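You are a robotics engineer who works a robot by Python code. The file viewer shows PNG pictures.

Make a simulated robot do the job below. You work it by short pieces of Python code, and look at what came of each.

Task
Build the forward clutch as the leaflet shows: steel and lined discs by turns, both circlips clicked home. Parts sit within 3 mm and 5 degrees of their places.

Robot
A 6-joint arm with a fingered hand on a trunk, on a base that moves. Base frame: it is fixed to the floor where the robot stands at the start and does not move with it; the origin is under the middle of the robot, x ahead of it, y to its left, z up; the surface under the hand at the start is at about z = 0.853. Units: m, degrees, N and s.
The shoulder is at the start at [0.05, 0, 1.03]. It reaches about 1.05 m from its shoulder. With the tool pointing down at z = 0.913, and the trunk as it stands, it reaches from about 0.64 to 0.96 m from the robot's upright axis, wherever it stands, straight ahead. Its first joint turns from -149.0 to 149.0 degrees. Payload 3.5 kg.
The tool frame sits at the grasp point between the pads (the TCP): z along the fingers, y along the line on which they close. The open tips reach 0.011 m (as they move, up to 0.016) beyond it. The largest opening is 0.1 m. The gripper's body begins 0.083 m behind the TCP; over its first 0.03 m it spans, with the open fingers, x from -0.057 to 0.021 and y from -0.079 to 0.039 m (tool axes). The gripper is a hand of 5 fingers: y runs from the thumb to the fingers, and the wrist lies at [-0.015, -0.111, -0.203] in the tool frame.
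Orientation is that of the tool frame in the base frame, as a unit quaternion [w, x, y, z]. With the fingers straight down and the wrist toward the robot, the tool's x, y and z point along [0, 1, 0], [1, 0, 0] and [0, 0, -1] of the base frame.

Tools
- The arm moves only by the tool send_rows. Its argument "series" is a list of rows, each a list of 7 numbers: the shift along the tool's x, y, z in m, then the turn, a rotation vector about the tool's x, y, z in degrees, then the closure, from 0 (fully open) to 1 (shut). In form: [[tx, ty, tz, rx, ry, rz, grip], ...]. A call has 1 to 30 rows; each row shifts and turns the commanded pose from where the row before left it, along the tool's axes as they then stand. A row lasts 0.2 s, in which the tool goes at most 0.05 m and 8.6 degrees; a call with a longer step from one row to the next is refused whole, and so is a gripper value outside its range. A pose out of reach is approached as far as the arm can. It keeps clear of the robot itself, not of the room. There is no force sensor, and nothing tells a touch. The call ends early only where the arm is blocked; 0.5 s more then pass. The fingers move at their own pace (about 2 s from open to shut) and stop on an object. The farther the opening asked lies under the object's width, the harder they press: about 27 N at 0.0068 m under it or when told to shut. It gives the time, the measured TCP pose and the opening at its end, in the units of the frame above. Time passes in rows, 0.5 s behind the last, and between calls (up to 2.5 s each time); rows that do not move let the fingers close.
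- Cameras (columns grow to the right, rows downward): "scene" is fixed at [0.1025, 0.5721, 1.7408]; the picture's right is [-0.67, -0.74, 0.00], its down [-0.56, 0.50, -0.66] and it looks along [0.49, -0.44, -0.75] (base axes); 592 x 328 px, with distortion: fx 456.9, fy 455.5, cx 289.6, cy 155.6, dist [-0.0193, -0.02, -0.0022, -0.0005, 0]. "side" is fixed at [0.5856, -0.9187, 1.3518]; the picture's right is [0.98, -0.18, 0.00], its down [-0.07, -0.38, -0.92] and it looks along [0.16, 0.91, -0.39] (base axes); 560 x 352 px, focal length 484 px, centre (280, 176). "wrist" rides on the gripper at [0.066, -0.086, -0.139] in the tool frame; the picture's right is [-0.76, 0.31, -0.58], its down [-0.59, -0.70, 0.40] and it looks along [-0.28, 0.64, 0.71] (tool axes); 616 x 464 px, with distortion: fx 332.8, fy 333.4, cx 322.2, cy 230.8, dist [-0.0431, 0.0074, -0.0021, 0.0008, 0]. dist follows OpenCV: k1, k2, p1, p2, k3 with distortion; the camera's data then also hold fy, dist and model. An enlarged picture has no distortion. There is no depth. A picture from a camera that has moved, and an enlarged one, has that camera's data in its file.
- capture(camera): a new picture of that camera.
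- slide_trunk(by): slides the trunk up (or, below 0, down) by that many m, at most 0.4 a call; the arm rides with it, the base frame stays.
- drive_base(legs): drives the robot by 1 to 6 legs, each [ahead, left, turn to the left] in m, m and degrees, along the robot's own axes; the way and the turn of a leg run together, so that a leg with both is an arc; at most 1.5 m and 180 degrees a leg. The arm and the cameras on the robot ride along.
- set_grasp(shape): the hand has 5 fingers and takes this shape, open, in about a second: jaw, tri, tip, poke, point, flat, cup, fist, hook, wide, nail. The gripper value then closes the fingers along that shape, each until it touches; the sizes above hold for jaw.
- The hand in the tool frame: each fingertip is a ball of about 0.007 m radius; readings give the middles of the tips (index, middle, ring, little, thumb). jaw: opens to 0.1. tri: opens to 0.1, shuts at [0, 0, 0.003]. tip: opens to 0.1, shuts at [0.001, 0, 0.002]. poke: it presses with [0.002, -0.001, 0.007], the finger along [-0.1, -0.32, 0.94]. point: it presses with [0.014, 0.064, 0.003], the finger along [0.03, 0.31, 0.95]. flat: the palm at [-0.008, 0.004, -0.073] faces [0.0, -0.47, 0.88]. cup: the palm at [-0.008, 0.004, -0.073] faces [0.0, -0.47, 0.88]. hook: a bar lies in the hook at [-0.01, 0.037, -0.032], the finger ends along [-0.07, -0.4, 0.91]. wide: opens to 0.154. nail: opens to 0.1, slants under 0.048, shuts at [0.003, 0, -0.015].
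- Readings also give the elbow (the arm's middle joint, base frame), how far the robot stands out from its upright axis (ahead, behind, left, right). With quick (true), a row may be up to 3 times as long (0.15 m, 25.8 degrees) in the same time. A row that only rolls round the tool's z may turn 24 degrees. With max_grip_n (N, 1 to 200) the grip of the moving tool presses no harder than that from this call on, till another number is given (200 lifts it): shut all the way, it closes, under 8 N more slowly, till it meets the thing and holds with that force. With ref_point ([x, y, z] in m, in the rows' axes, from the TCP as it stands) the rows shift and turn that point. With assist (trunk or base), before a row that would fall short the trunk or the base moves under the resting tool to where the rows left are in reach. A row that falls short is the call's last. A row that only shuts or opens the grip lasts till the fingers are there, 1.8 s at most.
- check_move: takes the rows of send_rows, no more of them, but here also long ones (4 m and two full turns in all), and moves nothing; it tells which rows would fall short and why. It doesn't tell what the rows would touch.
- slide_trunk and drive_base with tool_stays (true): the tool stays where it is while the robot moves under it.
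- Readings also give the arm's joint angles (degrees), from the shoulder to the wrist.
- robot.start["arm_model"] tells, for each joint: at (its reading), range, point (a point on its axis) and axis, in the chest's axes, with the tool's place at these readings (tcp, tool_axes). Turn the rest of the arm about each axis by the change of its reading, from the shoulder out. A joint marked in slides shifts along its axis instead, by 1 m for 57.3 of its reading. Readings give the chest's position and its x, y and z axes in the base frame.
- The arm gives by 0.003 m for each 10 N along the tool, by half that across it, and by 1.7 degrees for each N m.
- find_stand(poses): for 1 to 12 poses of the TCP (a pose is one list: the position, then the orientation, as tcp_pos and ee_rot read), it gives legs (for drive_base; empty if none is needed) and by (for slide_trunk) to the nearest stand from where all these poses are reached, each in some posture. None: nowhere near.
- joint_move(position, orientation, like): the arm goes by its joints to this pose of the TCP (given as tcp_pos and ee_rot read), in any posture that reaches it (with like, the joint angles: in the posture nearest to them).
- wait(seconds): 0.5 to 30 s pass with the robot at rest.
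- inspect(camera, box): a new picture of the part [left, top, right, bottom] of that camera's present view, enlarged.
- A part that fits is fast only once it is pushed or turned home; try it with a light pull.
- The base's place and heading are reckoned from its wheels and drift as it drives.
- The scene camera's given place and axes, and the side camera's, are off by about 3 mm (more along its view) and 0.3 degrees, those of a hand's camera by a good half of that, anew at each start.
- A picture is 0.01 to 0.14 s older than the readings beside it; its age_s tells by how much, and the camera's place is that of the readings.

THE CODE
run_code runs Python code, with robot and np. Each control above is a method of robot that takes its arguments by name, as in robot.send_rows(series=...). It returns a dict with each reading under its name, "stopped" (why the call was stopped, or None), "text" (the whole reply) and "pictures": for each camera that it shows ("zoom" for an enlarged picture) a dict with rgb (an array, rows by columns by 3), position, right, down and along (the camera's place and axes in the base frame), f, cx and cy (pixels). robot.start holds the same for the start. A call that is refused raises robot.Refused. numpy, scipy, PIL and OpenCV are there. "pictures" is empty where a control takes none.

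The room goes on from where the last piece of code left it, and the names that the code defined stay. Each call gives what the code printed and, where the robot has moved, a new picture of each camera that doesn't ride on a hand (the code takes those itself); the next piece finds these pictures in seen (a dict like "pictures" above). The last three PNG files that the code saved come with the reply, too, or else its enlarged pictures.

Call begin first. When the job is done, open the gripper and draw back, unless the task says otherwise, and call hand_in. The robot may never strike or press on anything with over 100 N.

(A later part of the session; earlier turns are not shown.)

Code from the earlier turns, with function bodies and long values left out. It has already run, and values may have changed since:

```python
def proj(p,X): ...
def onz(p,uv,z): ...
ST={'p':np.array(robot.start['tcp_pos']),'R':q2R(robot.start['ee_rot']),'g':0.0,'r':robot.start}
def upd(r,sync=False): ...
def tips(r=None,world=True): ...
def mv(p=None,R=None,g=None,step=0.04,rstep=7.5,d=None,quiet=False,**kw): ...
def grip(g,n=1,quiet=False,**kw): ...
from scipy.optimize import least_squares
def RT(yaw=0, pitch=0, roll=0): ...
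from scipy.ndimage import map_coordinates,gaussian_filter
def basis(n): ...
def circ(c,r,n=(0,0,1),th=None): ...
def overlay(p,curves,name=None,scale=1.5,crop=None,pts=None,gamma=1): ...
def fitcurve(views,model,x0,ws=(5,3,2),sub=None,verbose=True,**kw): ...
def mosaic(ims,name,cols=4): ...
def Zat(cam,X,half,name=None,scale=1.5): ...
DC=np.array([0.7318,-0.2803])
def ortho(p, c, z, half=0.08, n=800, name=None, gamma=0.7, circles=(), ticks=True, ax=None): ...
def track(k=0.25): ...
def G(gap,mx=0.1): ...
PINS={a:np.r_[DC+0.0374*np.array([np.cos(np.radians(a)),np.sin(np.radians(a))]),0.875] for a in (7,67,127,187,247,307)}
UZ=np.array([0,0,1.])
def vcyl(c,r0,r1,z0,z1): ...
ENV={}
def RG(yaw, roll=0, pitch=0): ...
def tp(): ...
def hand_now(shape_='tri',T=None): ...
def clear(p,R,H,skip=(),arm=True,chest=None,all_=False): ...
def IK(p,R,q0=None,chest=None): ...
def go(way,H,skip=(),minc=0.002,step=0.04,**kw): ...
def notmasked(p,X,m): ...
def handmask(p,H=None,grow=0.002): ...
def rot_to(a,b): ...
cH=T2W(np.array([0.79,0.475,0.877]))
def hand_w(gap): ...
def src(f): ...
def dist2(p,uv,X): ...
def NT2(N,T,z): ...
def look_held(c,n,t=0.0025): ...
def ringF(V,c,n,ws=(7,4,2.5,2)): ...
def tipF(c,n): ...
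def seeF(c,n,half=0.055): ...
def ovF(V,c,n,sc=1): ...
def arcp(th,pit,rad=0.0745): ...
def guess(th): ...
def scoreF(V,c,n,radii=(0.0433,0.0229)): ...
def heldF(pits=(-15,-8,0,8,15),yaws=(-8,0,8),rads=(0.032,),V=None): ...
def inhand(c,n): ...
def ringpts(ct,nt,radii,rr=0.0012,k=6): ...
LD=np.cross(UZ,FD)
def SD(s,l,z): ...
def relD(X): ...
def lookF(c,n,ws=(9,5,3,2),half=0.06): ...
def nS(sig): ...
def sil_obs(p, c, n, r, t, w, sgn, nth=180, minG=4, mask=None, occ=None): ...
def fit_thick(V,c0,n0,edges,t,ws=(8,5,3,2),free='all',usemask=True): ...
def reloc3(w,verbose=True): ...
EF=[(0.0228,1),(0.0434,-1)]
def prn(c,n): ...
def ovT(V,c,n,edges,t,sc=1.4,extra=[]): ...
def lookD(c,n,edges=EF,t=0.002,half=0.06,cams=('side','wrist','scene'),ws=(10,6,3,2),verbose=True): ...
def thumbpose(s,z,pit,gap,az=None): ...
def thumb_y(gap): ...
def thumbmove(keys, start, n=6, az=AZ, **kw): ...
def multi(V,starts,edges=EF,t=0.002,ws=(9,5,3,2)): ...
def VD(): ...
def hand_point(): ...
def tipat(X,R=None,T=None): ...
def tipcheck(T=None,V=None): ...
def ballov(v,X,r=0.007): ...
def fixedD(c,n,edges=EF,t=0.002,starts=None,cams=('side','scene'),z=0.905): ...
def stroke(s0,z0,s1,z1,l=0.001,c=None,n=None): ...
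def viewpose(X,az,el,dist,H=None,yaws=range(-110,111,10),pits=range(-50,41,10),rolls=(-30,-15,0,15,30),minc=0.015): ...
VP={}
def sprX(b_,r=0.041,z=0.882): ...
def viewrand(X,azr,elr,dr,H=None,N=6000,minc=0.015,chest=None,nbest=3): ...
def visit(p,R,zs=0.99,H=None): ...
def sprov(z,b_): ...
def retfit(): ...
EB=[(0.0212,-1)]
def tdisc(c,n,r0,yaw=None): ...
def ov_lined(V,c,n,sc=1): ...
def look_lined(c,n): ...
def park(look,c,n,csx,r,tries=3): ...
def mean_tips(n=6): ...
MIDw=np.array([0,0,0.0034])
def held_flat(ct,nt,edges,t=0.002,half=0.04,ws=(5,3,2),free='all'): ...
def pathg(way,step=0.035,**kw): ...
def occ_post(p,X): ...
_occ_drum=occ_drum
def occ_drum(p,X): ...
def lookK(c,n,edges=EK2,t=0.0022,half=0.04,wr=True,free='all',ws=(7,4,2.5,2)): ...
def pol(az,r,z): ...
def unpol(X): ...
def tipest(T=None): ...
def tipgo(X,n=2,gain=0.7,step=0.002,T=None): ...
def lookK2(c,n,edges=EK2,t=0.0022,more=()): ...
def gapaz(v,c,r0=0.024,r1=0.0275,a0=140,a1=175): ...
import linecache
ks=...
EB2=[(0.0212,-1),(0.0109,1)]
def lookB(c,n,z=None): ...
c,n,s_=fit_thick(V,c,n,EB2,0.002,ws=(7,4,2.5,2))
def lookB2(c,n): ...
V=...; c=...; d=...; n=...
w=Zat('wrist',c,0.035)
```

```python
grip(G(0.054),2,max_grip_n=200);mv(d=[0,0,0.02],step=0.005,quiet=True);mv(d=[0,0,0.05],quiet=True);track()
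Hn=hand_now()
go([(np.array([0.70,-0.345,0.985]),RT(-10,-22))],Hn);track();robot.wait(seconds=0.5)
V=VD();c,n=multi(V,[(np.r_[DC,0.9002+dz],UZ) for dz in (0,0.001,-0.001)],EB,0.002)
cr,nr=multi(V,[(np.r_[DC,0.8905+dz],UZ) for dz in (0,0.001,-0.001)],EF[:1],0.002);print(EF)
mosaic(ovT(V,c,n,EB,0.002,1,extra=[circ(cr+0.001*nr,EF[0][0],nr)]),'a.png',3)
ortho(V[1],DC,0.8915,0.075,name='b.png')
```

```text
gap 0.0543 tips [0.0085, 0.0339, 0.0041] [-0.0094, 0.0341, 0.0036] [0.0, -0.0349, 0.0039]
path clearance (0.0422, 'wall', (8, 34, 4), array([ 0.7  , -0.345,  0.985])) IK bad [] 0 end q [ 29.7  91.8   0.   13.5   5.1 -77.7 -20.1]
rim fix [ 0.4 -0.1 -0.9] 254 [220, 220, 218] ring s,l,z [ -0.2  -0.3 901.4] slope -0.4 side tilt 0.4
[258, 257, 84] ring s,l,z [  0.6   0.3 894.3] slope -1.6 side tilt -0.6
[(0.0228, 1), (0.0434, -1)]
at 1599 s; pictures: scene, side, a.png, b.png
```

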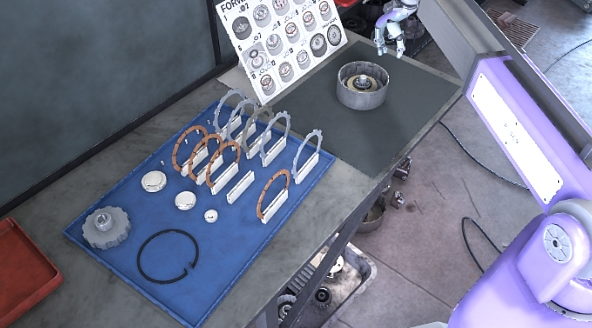

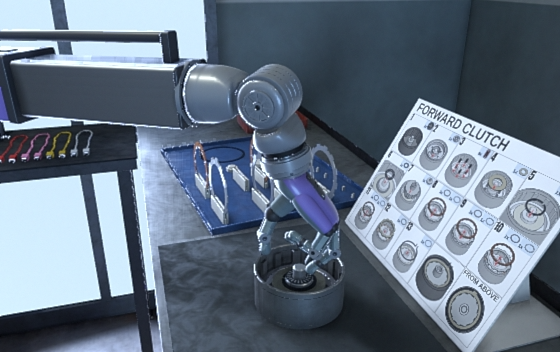

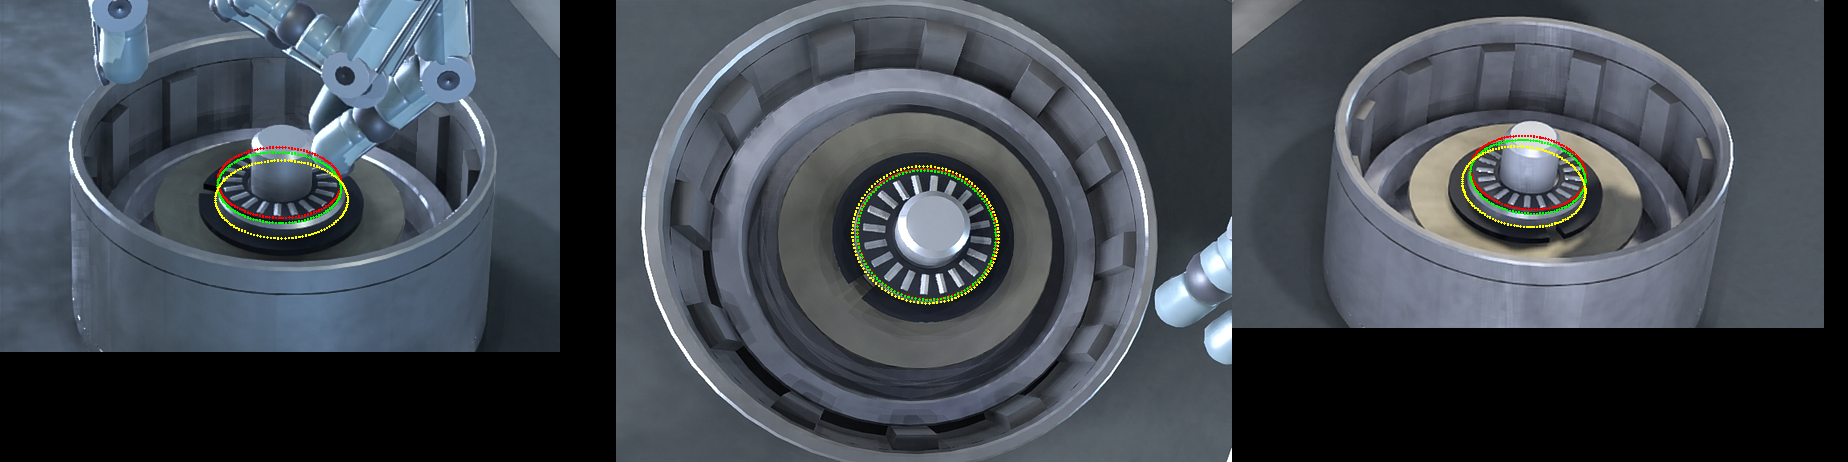

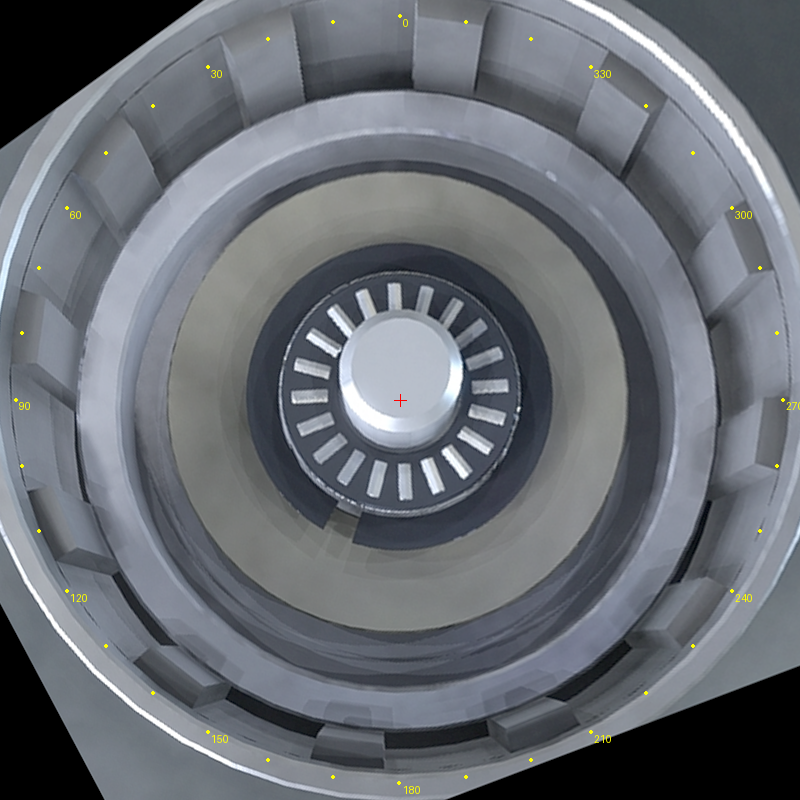

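```python
cBs=c.copy();ENV['brgD']=vcyl(DC,0.0109,0.0212,0.8992,0.9025)
cr,nr=multi(V,[(np.r_[DC,0.8905+dz],UZ) for dz in (0,0.001,-0.001)],EF[1:],0.002)
mosaic(ovT(V,cr,nr,EF[1:],0.002,1),'a.png',3)
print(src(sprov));print({k:(v[2] if len(v)>2 else '') for k,v in VP.items()})
for k in ks:
    t=''.join(linecache.getlines(k))
    if 'sprov(' in t: last=t
print(last[-1500:])
```

```text
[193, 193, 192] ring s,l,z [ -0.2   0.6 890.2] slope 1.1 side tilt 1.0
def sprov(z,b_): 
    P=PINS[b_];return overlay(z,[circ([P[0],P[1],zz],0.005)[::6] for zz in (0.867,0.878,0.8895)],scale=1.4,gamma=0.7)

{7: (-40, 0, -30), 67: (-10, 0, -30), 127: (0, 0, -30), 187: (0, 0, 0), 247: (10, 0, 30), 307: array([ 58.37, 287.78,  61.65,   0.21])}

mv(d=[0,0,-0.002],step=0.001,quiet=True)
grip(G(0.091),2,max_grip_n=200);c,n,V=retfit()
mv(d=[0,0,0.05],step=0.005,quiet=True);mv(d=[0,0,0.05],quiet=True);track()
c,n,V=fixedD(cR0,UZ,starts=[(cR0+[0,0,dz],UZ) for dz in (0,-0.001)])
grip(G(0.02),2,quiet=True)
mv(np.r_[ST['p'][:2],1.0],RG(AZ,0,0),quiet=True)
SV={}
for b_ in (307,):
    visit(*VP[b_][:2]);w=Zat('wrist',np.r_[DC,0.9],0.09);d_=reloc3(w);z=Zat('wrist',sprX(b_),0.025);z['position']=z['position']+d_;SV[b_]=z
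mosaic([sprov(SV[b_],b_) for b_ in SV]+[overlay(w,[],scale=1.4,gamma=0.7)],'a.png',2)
at 1599 s; pictures: a.png
```

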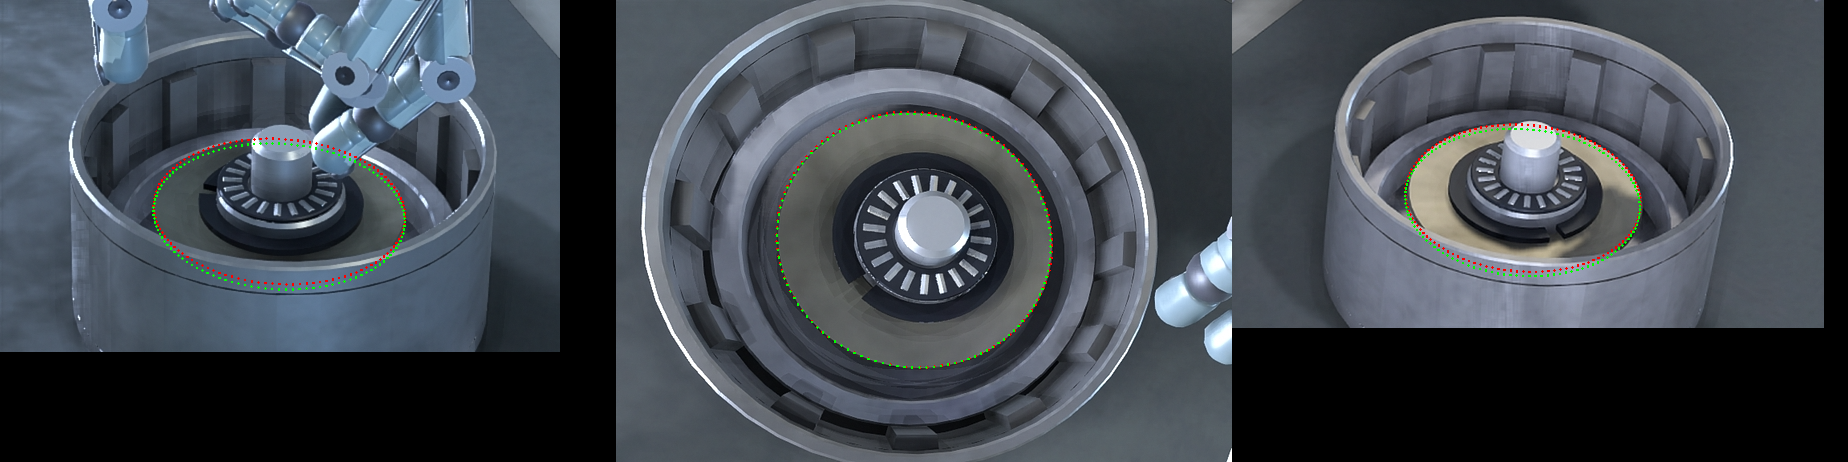

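```python
grip(G(0.02),2,quiet=True);Hn=hand_now()
SV={}
for b_ in (307,7,67,127,187,247):
    try:
        visit(*VP[b_][:2]);w=Zat('wrist',np.r_[DC,0.9],0.09);d_=reloc3(w);z=Zat('wrist',sprX(b_),0.025);z['position']=z['position']+d_;SV[b_]=z
    except Exception as e: print(b_,'skip',repr(e))
def sprov1(z,b_): 
    P=PINS[b_];return overlay(z,[circ([P[0],P[1],zz],0.005)[::6] for zz in (0.867,0.878,0.8895)],scale=1.0,gamma=0.7)
print(list(SV));mosaic([sprov1(SV[b_],b_) for b_ in SV],'a.png',3)
```

```text
path clearance (0.0156, 'table', (-9, 18, 3), array([ 0.756, -0.411,  0.892])) IK bad [] 0 end q [ 34.4  84.5   0.   18.1   7.2 -75.1  38.5]
rim fix [ 0.5 -1.3 -0.1] 78 path clearance (0.0206, 'wall', (1, -19, 3), array([ 0.786, -0.35 ,  0.95 ])) IK bad [] 0 end q [ 15.3  85.8   0.   18.1 -46.4 -81.1  43.6]
rim fix [-1.2 -2.1 -1.4] 168 path clearance (0.0185, 'wall', (9, 17, 4), array([ 0.793, -0.3  ,  0.952])) IK bad [] 0 end q [ 13.2  85.5   0.   13.7 -41.7 -61.3  22.7]
rim fix [-0.6 -2.3 -0.9] 157 path clearance (0.0206, 'wall', (9, 17, 4), array([ 0.675, -0.315,  0.952])) IK bad [] 0 end q [ 18.8  84.6   0.    6.4 -35.2 -50.9   8.8]
rim fix [ 0.9 -2.5 -0.5] 288 path clearance (0.0237, 'wall', (9, 17, 5), array([ 0.675, -0.315,  0.955])) IK bad [] 0 end q [ 36.8  81.8   0.    7.5  11.1 -46.  -18.4]
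rim fix [ 2.2 -0.2 -0. ] 175 path clearance (0.0176, 'table', (-9, 18, 3), array([ 0.764, -0.421,  0.887])) IK bad [] 0 end q [ 41.1  80.    0.   17.2  45.5 -62.5 -33. ]
rim fix [0.7 1.3 0. ] 134 [307, 7, 67, 127, 187, 247]
at 1625 s; pictures: scene, side, a.png
```

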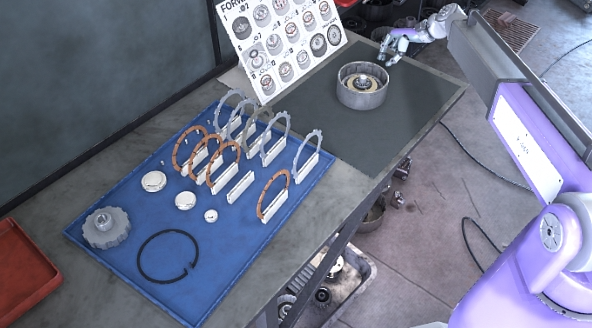

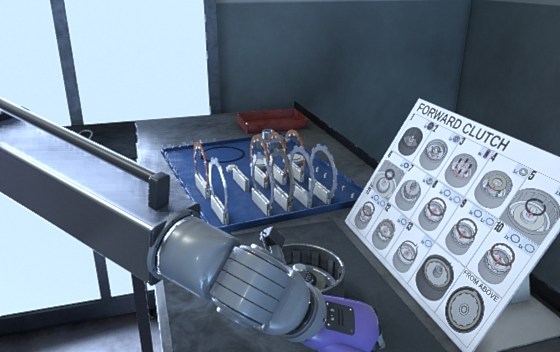

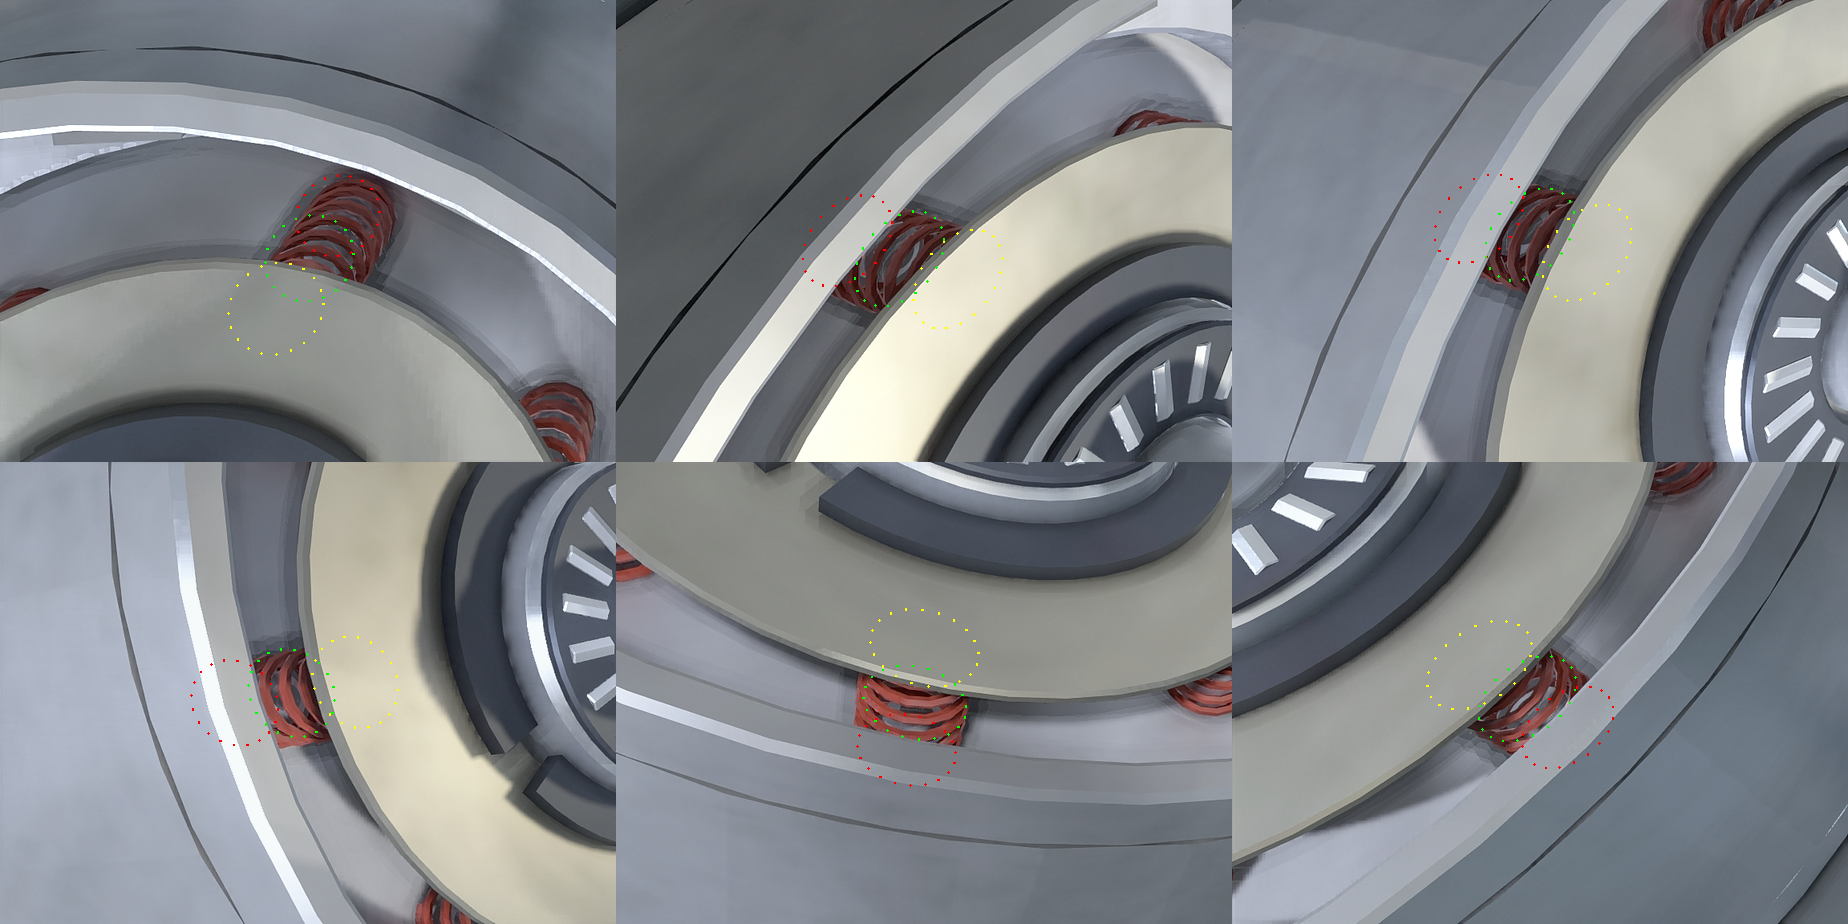

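```python
p0=ST['p'].copy();go([(np.r_[p0[:2],1.02],ST['R']),(np.array([0.72,-0.25,1.05]),RG(-20,0,0))],Hn,minc=0.008);track()
print(ST['r']['chest position'])
Hh=hand_w(0.055)
for cz in (1.19,1.12,1.06):
  for y in (10,20,32,45):
    R=RG(y,0,0.4);p=np.r_[cH[:2],0.889]-R@MIDw;ch=[*ST['r']['chest position'][:2],cz]
    print(cz,y,clear(p,R,Hh,skip=('hub','hubboss'),chest=ch,all_=True)[:2],IK(p,R,None,ch),IK(p+[0,0,0.14],R,None,ch)[1])
```

```text
path clearance (0.0286, 'table', (-9, 18, 3), array([ 0.764, -0.421,  0.898])) IK bad [] 0 end q [ 21.9  95.9   0.    7.3   1.3 -58.9  -2.3]
[0.0011, 0.0004, 1.1906]
1.19 10 [(0.0263, 'table', (-9, 34, 4)), (0.0368, 'rimB', (9, 35, 3))] (array([-36.1,  83.1,   0. ,  18.3, -20.3, -50.4,  34.5]), True) True
1.19 20 [(0.0263, 'table', (-9, 34, 4)), (0.0361, 'rimB', (-9, 34, 4))] (array([-34.7,  83.1,   0. ,  18. , -12.1, -47.2,  20. ]), True) True
1.19 32 [(0.0263, 'table', (-9, 34, 4)), (0.0358, 'rimB', (-9, 34, 4))] (array([-32.9,  83.1,   0. ,  18. ,  -0.8, -45.7,   1.3]), True) True
1.19 45 [(0.0263, 'table', (-9, 34, 4)), (0.0371, 'rimB', (-9, 34, 4))] (array([-31.1,  83.1,   0. ,  18.4,  11.4, -47.1, -18.9]), True) True
1.12 10 [(0.0263, 'table', (-9, 34, 4)), (0.0368, 'rimB', (9, 35, 3))] (array([-36.1,  88.1,   0. ,  18. , -19. , -55.2,  32.3]), True) True
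1.12 20 [(0.0263, 'table', (-9, 34, 4)), (0.0361, 'rimB', (-9, 34, 4))] (array([-34.7,  88.1,   0. ,  17.7, -11.2, -52.2,  18.7]), True) True
1.12 32 [(0.0263, 'table', (-9, 34, 4)), (0.0358, 'rimB', (-9, 34, 4))] (array([-33. ,  88.1,   0. ,  17.7,  -0.8, -50.7,   1.2]), True) True
1.12 45 [(0.0263, 'table', (-9, 34, 4)), (0.0371, 'rimB', (-9, 34, 4))] (array([-31.1,  88.1,   0. ,  18.1,  10.6, -52. , -17.7]), True) True
1.06 10 [(0.0263, 'table', (-9, 34, 4)), (0.0368, 'rimB', (9, 35, 3))] (array([-36.1,  92.5,   0. ,  18. , -18.1, -59.3,  30.7]), True) False
1.06 20 [(0.0263, 'table', (-9, 34, 4)), (0.0361, 'rimB', (-9, 34, 4))] (array([-34.7,  92.5,   0. ,  17.7, -10.6, -56.5,  17.7]), True) True
1.06 32 [(0.0263, 'table', (-9, 34, 4)), (0.0358, 'rimB', (-9, 34, 4))] (array([-33. ,  92.5,   0. ,  17.7,  -0.7, -55.1,   1.1]), True) True
1.06 45 [(0.0263, 'table', (-9, 34, 4)), (0.0371, 'rimB', (-9, 34, 4))] (array([-31.1,  92.5,   0. ,  18.1,  10.1, -56.3, -16.7]), True) False
at 1628 s; pictures: scene, side
```

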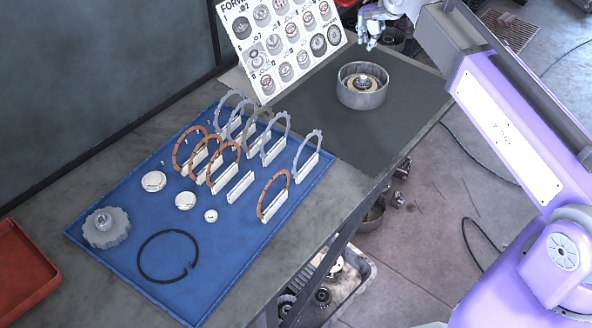

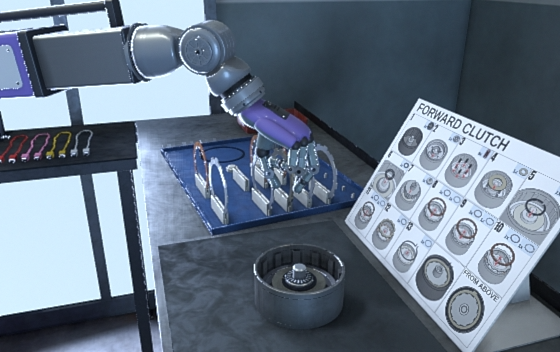

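```python
grip(G(0.055),2,quiet=True,max_grip_n=200)
Rh_=RG(32,0,0.4);ph=np.r_[cH[:2],0.889]-Rh_@MIDw
go([(np.array([0.74,0.15,1.06]),RG(10,0,0)),(ph*[1,1,0]+[-0.02,-0.03,1.03],Rh_),(ph+[0.0,-0.03,0.075],Rh_)],Hh,minc=0.01);track();robot.wait(seconds=0.5)
V=[Zat('wrist',cH+[0,0,0.005],0.06),Zat('scene',cH+[0,0,0.005],0.05),Zat('side',cH+[0,0,0.01],0.04)]
cur=[circ(cH,0.0495),circ(cH,0.046),circ([cH[0],cH[1],0.899],0.018),circ([cH[0],cH[1],0.899],0.011),circ([cH[0],cH[1],0.855],0.0495)]
mosaic([overlay(v,cur,scale=1.5) for v in V],'a.png',2)
```

```text
path clearance (0.0557, 'hubboss', (9, 34, 3), array([0.8  , 0.471, 0.967])) IK bad [] 0 end q [-31.1  88.4   0.   16.8   0.7 -51.   -1.2]
at 1636 s; pictures: scene, side, a.png
```

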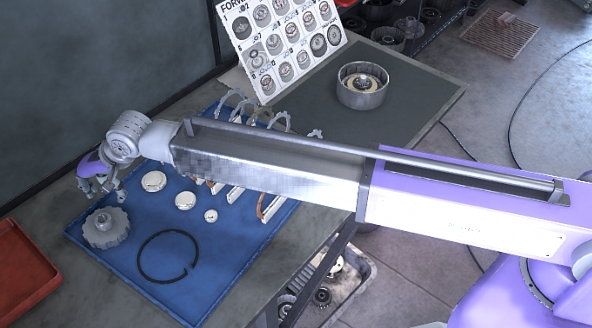

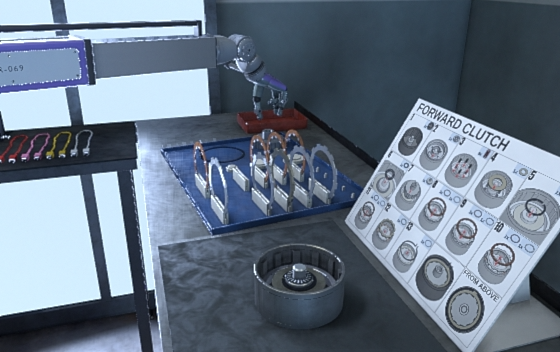

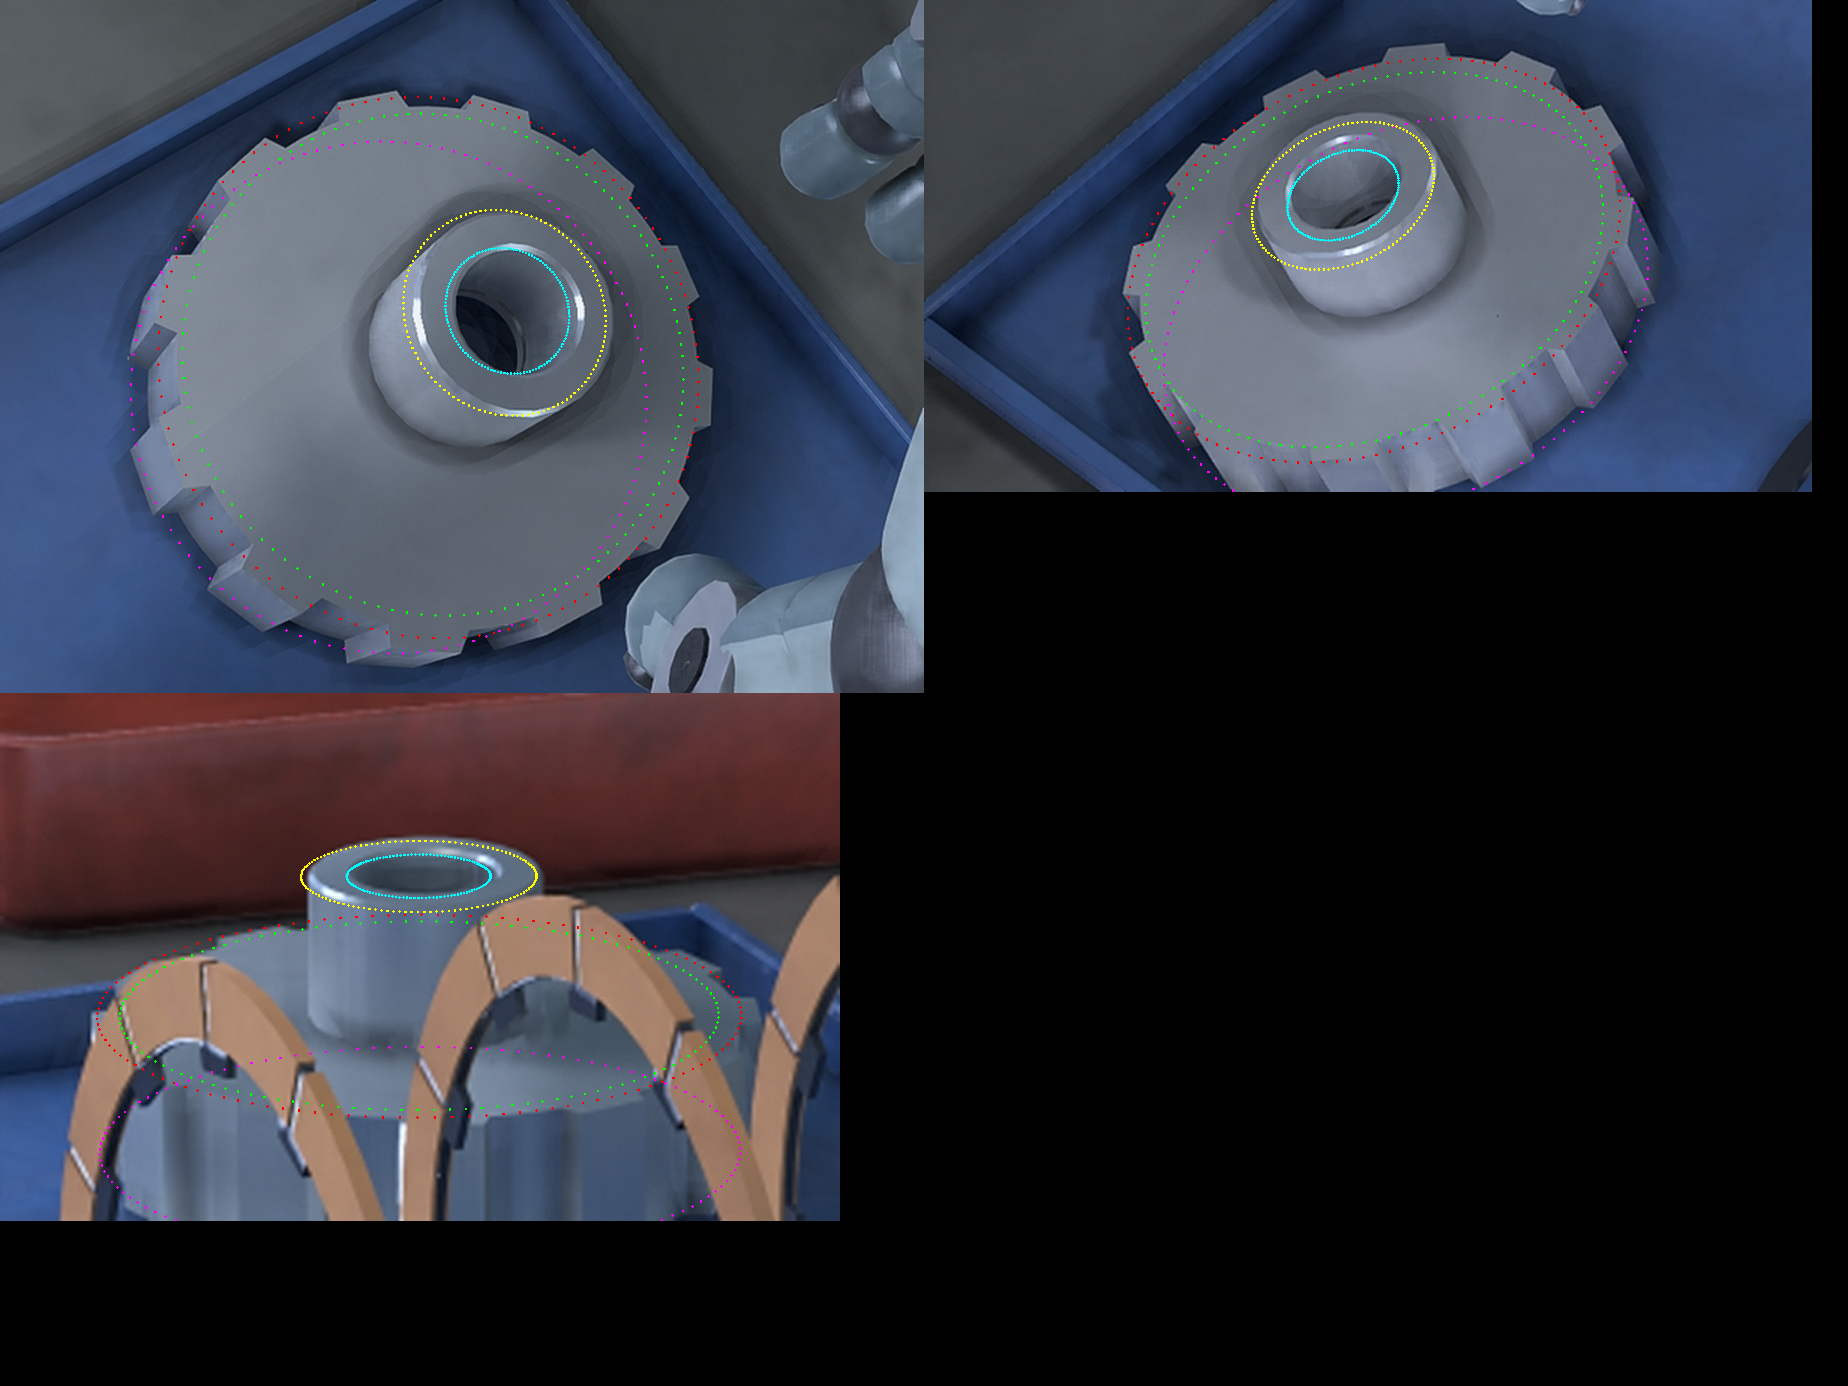

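```python
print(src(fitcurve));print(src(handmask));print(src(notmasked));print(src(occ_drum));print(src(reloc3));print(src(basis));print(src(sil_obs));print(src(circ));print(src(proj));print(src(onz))
ortho(V[0],cH[:2]+[0.001,0.0],0.877,0.06,name='b.png',circles=(0.0475,0.0505))
```

```text
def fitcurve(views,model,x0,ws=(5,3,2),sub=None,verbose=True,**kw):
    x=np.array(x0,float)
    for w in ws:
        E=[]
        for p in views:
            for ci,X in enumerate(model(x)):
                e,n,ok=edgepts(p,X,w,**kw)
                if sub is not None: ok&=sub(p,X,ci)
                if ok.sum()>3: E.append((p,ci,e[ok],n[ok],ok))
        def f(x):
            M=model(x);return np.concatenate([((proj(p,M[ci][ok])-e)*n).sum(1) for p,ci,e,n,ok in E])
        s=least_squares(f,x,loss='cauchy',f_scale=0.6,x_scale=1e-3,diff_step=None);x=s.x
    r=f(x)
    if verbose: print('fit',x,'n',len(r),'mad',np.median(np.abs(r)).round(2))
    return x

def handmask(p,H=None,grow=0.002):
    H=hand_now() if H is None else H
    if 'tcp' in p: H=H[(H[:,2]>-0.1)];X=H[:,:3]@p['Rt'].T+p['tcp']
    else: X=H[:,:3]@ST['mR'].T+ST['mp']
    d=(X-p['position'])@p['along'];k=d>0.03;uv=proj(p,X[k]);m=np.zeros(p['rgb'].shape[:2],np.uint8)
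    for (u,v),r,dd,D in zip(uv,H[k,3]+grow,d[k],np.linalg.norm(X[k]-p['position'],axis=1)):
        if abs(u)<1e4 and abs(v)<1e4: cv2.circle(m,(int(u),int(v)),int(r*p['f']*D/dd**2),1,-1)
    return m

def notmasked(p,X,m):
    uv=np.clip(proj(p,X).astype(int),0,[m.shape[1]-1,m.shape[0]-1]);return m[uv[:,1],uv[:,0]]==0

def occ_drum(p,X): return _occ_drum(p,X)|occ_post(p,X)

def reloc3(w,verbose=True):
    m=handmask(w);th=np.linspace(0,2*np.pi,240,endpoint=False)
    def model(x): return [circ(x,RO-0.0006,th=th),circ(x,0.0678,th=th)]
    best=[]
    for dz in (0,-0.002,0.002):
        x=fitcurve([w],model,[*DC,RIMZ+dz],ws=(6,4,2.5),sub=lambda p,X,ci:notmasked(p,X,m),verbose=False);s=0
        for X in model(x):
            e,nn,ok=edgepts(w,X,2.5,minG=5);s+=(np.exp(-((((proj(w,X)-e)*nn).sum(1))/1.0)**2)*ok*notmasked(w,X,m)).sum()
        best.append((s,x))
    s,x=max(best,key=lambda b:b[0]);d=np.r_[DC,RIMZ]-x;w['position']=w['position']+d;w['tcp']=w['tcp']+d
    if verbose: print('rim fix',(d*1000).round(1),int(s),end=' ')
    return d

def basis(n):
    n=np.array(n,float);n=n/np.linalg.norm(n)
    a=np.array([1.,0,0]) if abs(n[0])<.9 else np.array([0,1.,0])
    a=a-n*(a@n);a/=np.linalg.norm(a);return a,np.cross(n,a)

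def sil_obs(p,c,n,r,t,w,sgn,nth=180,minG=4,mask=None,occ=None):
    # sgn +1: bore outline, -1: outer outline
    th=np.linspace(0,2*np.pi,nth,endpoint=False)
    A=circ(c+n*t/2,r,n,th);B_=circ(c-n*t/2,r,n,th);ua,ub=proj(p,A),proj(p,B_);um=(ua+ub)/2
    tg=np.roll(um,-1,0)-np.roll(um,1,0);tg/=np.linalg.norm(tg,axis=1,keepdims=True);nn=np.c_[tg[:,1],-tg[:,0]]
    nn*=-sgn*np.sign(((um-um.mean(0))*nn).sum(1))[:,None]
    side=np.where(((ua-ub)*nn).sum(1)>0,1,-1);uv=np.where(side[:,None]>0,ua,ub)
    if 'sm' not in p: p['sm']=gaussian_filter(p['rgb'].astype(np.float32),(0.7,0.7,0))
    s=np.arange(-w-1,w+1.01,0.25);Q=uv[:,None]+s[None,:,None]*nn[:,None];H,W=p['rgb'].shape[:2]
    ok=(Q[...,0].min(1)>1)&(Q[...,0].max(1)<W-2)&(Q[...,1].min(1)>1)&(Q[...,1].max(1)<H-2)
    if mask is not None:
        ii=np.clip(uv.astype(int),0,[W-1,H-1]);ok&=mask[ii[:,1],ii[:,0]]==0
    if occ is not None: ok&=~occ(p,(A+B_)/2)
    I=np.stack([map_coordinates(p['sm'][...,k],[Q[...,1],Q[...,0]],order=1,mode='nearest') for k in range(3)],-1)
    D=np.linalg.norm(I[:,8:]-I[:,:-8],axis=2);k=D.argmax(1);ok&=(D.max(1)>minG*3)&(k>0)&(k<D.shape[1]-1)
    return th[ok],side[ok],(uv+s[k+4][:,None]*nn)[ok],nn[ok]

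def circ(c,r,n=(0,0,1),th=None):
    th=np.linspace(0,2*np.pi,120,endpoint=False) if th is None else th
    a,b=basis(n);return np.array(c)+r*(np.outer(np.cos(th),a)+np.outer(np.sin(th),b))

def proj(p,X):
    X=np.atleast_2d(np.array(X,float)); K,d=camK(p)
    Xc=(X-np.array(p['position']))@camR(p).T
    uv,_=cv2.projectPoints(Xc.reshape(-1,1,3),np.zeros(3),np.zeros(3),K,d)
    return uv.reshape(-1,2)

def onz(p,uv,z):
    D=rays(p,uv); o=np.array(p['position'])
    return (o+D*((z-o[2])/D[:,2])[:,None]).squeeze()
at 1636 s; pictures: b.png
```

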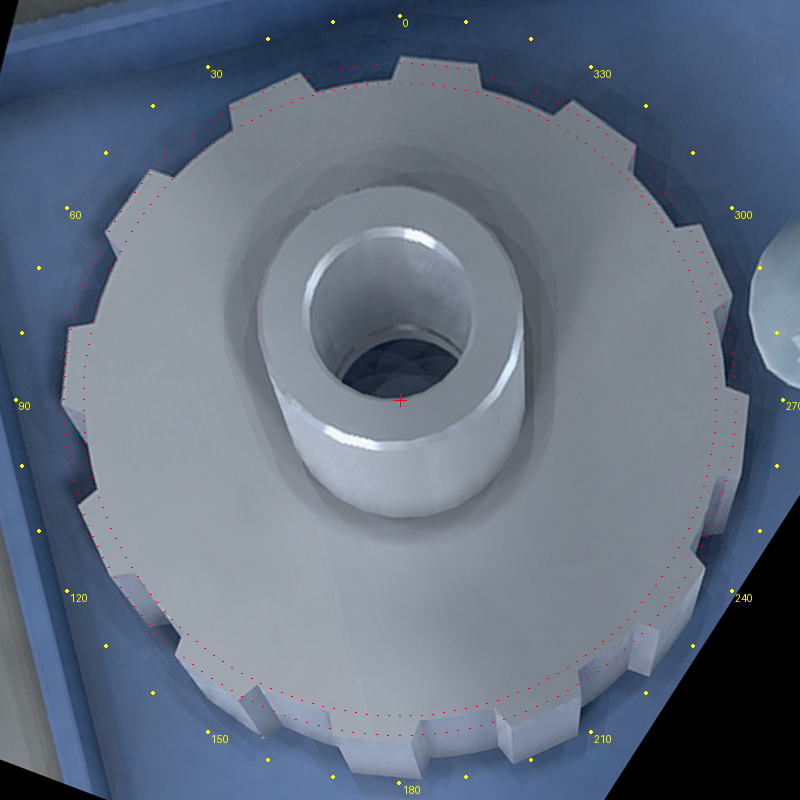

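```python
def gear2d(r0,r1,h0,h1,k=(4,4,2)):
    # tooth centred on angle 0: root radius r0 (half width h0 deg), tip radius r1 (half width h1); returns points and tangents of all 12 teeth, kind
    P=lambda r,a:np.array([r*np.cos(np.radians(a)),r*np.sin(np.radians(a))]);pts=[];tg=[];kd=[]
    for f in np.linspace(0.2,0.8,k[0]): a=-h1+2*h1*f;pts.append(P(r1,a));tg.append(P(1,a+90));kd.append(0)
    for f in np.linspace(0.2,0.8,k[1]): a=h0+(30-2*h0)*f;pts.append(P(r0,a));tg.append(P(1,a+90));kd.append(1)
    for s in (1,-1):
        A,B=P(r1,s*h1),P(r0,s*h0)
        for f in np.linspace(0.35,0.65,k[2]): pts.append(A+(B-A)*f);tg.append(s*(B-A)/np.linalg.norm(B-A));kd.append(2)
    pts,tg=np.array(pts),np.array(tg);Z=pts[:,0]+1j*pts[:,1];T=tg[:,0]+1j*tg[:,1];E=np.exp(1j*np.radians(np.arange(12)*30))[:,None]
    return (Z[None]*E).ravel(),(T[None]*E).ravel(),np.tile(kd,12)
def pl_axes(n):
    # in-plane axes: the base x,y axes carried along by the shortest turn from z to n
    Q=rot_to(UZ,n) if n[2]<0.999999 else np.eye(3);return Q[:,0],Q[:,1]
def gear3d(c,n,phi,g,k=(4,4,2),ax=None):
    Z,T,kd=gear2d(*g,k=k);e=np.exp(1j*np.radians(phi));Z=Z*e;T=T*e;a,b=pl_axes(n) if ax is None else ax
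    return c+np.outer(Z.real,a)+np.outer(Z.imag,b),np.outer(T.real,a)+np.outer(T.imag,b),kd
def edge_at(p,X,T,w,minG=8):
    uv=proj(p,X);tg=proj(p,X+T*1e-4)-uv;tg/=np.linalg.norm(tg,axis=1,keepdims=True);nn=np.c_[tg[:,1],-tg[:,0]]
    if 'sm' not in p: p['sm']=gaussian_filter(p['rgb'].astype(np.float32),(0.7,0.7,0))
    s=np.arange(-w-1,w+1.01,0.25);Q=uv[:,None]+s[None,:,None]*nn[:,None];H,W=p['rgb'].shape[:2]
    ok=(Q[...,0].min(1)>1)&(Q[...,0].max(1)<W-2)&(Q[...,1].min(1)>1)&(Q[...,1].max(1)<H-2)
    I=np.stack([map_coordinates(p['sm'][...,k],[Q[...,1],Q[...,0]],order=1,mode='nearest') for k in range(3)],-1)
    D=np.linalg.norm(I[:,8:]-I[:,:-8],axis=2);k=D.argmax(1);ok&=(D.max(1)>minG)&(k>0)&(k<D.shape[1]-1)
    return uv+s[k+4][:,None]*nn,nn,ok
def fit_pts(V,model,x0,ws=(8,5,3,2),sub=None,scale=None,prior=None):
    x=np.array(x0,float);x0=x.copy()
    for w in ws:
        X,T=model(x)[:2];O=[]
        for p in V:
            e,nn,ok=edge_at(p,X,T,w)
            if sub is not None: ok&=sub(p,X)
            O.append((p,e[ok],nn[ok],ok))
        def f(x):
            X=model(x)[0];return np.concatenate([((proj(p,X[ok])-e)*nn).sum(1) for p,e,nn,ok in O if ok.any()]+[(x-x0)*(0.01 if prior is None else prior)])
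        x=least_squares(f,x,loss='cauchy',f_scale=max(0.6,w/6)).x
    r=f(x)[:-len(x)];return x,np.exp(-(r/0.8)**2).sum()
def mh(x): return gear3d(x[:3]*1e-3,UZ,x[3],(x[4]*1e-3,x[5]*1e-3,x[6],x[7]))
res=[fit_pts(V[:2],mh,[801-(z-877)*0.5,501,z,-6.5,48-(z-877)*0.25,51.5-(z-877)*0.25,8,6.75]) for z in (877,879,881)]
for x,s in res: print(x.round(2),int(s))
x=max(res,key=lambda r:r[1])[0]
mosaic([overlay(v,[mh(x)[0]],scale=1.5) for v in V[:2]],'a.png',2)
```

```text
[799.83 500.4  879.31  -5.67  47.65  50.88   8.18   6.61] 170
[799.81 500.4  879.35  -5.66  47.64  50.87   8.18   6.61] 168
[799.83 500.4  879.31  -5.66  47.65  50.88   8.15   6.62] 169
at 1636 s; pictures: a.png
```

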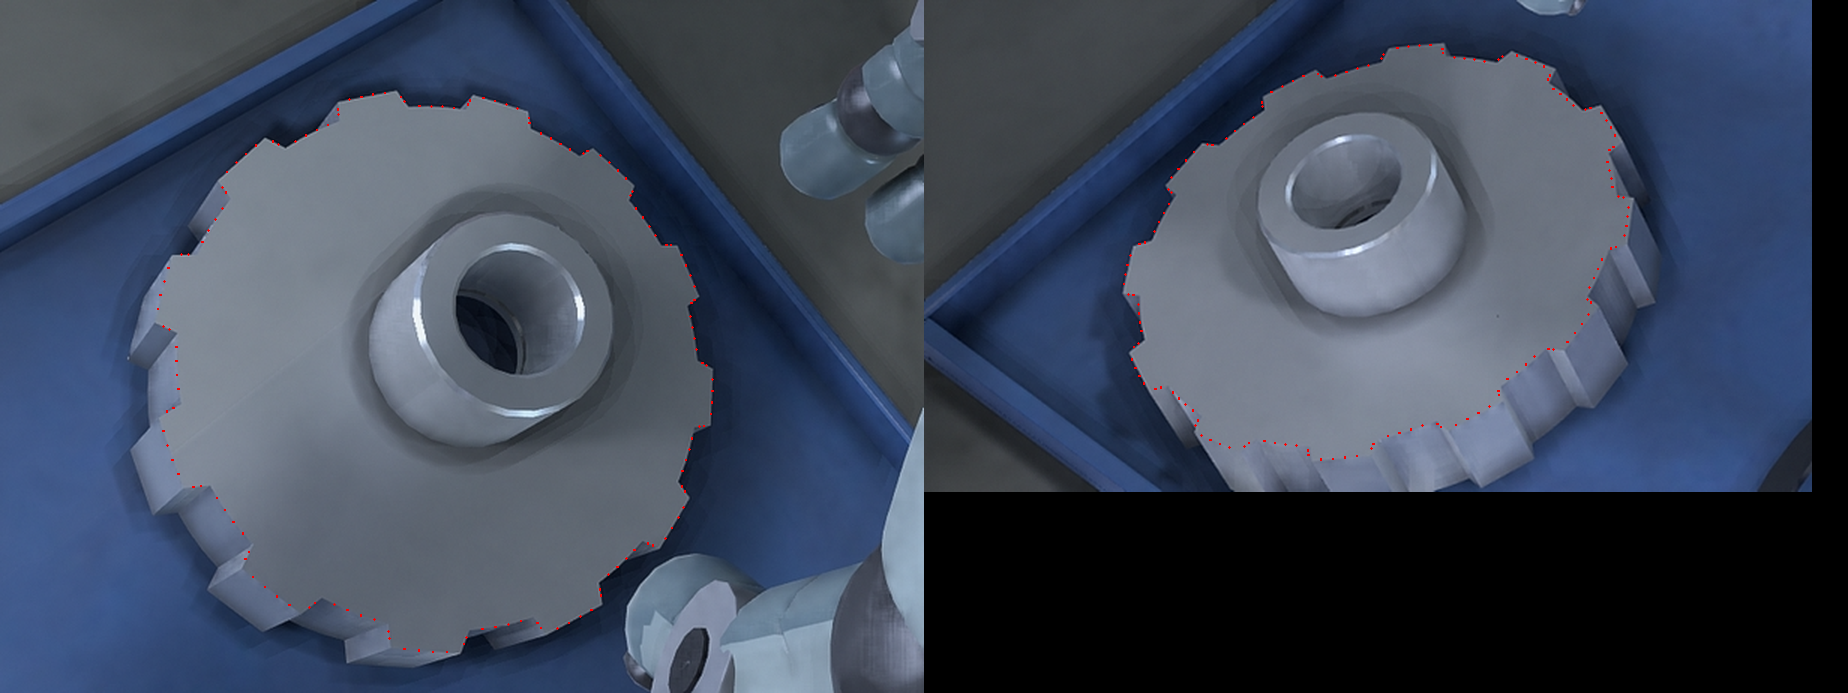

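```python
GH=(0.0476,0.0509,8.2,6.6);cH=np.array([0.7998,0.5004,0.8793]);phH=-5.7
def hubw(c,phi,half=0.06):
    w=Zat('wrist',c,half);hm=handmask(w)
    x,s=fit_pts([w],lambda x:gear3d(np.r_[x[:2]*1e-3,c[2]],UZ,x[2],GH),[c[0]*1e3,c[1]*1e3,phi],ws=(10,6,3,2),sub=lambda p,X:notmasked(p,X,hm))
    cc=np.r_[x[:2]*1e-3,c[2]];m=w['tcp']+w['Rt']@MIDw;print('centre-pinch',((cc-m)*1e3).round(1),'phase',x[2].round(1),int(s));return cc,x[2],m,w
mv(ph+[0,0,0.035],Rh_,step=0.01,quiet=True)
for z in (0.905,0.894,0.8903,0.8903):
    cc,f_,m,w=hubw(cH,phH);mv(d=np.r_[(cc-m)[:2]*0.75,(z-m[2])*(1 if z>0.893 else 0.7)],step=0.005,quiet=True)
cc,f_,m,w=hubw(cH,phH);print(m)
V=[w,Zat('scene',cH+[0,0,0.01],0.05),Zat('side',cH+[0,0,0.015],0.035)]
mosaic([overlay(v,[gear3d(cc,UZ,f_,GH)[0]],scale=1,pts=tips()[[0,1,4]]) for v in V],'a.png',3);tp()
```

```text
centre-pinch [  0.1  -2.  -44.5] phase -5.6 91
centre-pinch [ -0.3  -0.6 -25.7] phase -5.6 71
centre-pinch [ -0.4   0.1 -14.1] phase -5.4 42
centre-pinch [  0.2  -0.9 -12.4] phase -5.7 52
centre-pinch [  0.4   0.5 -12.9] phase -5.7 51
[0.7997 0.4992 0.8922]
1641.4 gap 0.0547 idx [ 9.1 34.2  4.1] thumb [ -0.3 -35.5   2.8] mid [-9.1 33.3  3.2]
at 1641 s; pictures: scene, side, a.png
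```

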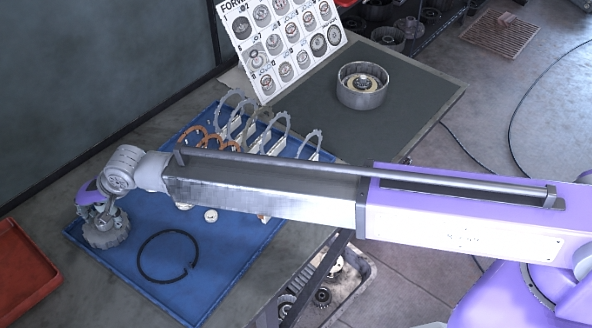

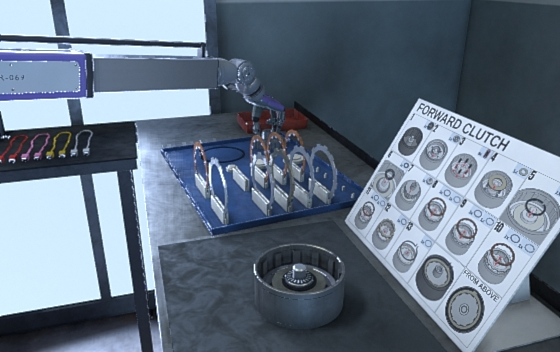

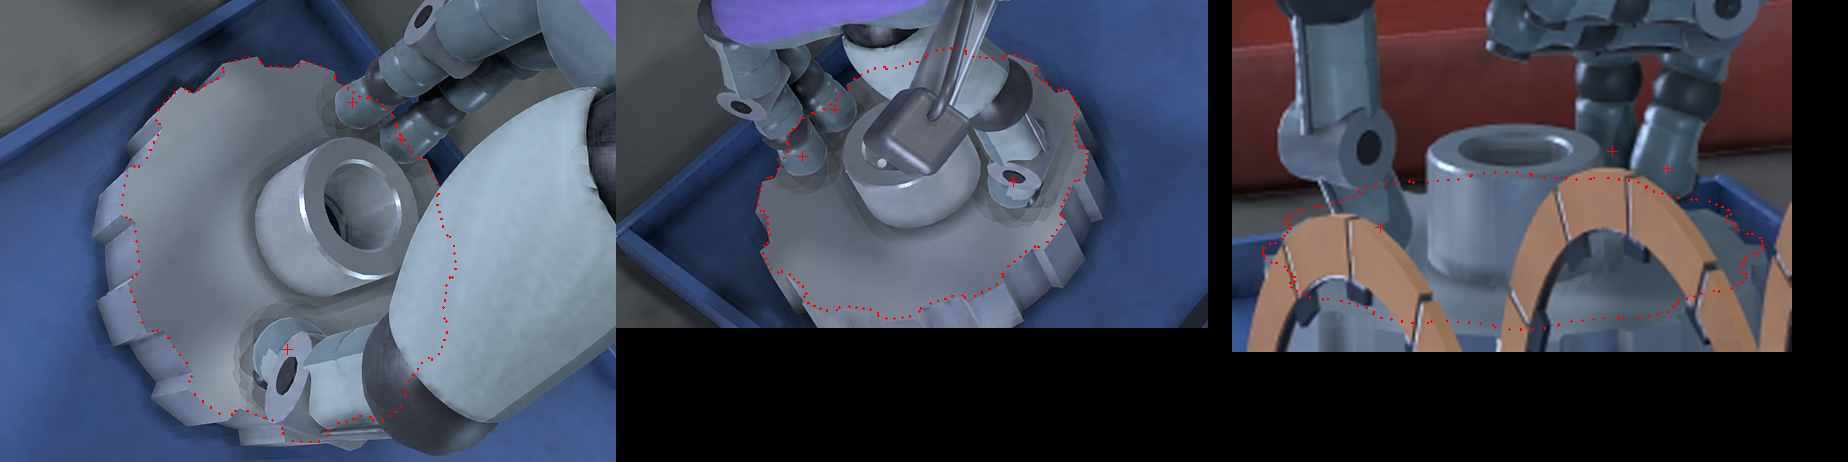

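```python
mv(d=[0,0,-0.0025],quiet=True);cc,f_,m,w=hubw(cH,phH)
grip(G(0.040),1,max_grip_n=18);grip(G(0.022),3,max_grip_n=18);tp()
def hubheld(c,n,phi,cams=('wrist','scene'),half=0.055,ws=(8,5,3,2),verbose=True):
    V=[Zat(k,c,half if k!='side' else half*0.8) for k in cams];ms={id(p):handmask(p) for p in V}
    def un(x): n1=n+np.r_[x[4:6],0]*0.01745;return c+x[:3]*1e-3,n1/np.linalg.norm(n1),phi+x[3]
    b=[fit_pts(V,lambda x:gear3d(*un(x),GH),[0,0,dz,0,0,0],ws=ws,sub=lambda p,X:notmasked(p,X,ms[id(p)])&~_occ_drum(p,X)) for dz in (0,1.5,-1.5)]
    x,s=max(b,key=lambda r:r[1]);c1,n1,f1=un(x);w=V[0]
    if verbose: print(int(s),'c',c1.round(4),'tilt',np.degrees(n1[:2]).round(1),'phase',f1.round(1),'in tool',((c1-ST['mp'])@ST['mR']*1e3).round(1) if 'tcp' not in w else ((c1-w['tcp'])@w['Rt']*1e3).round(1))
    return c1,n1,f1,V
c,n,f_,V=hubheld(cH,UZ,phH)
mv(d=[0,0,0.006],step=0.002,quiet=True);c,n,f_,V=hubheld(c+[0,0,0.005],n,f_);tp()
upd(robot.wait(seconds=5));c,n,f_,V=hubheld(c,n,f_);tp()
mosaic([overlay(v,[gear3d(c,n,f_,GH)[0]],scale=1,pts=tips()[[0,1,4]]) for v in V]+[Zat('side',cH+[0,0,0.015],0.035)['rgb']],'a.png',3)
```

```text
centre-pinch [-0.5  0.  -8.7] phase -5.5 38
gap 0.0382 tips [0.0095, 0.0272, 0.0032] [-0.0097, 0.0265, 0.0039] [-0.0006, -0.0279, 0.0036]
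gap 0.0275 tips [0.0092, 0.0222, 0.0037] [-0.0089, 0.021, 0.0027] [-0.0004, -0.0219, 0.0032]
1645.1 gap 0.0275 idx [ 9.2 22.2  3.7] thumb [ -0.4 -21.9   3.2] mid [-8.9 21.   2.7]
89 c [0.7967 0.5003 0.8828] tilt [0. 0.] phase -5.6 in tool [ 2.8 -1.5  8.3]
81 c [0.7965 0.4998 0.884 ] tilt [0. 0.] phase -4.9 in tool [ 1.8 -1.2 10.3]
1646.1 gap 0.027 idx [ 9.2 22.2  3.7] thumb [ -0.4 -21.9   3.2] mid [-8.9 21.   2.7]
76 c [0.7958 0.4997 0.8844] tilt [0. 0.] phase -4.9 in tool [ 2.2 -1.7 10.1]
1651.1 gap 0.0261 idx [ 8.5 21.4  4.2] thumb [ -0.4 -21.9   3.2] mid [-7.9 21.4  4.6]
at 1651 s; pictures: scene, side, a.png
```

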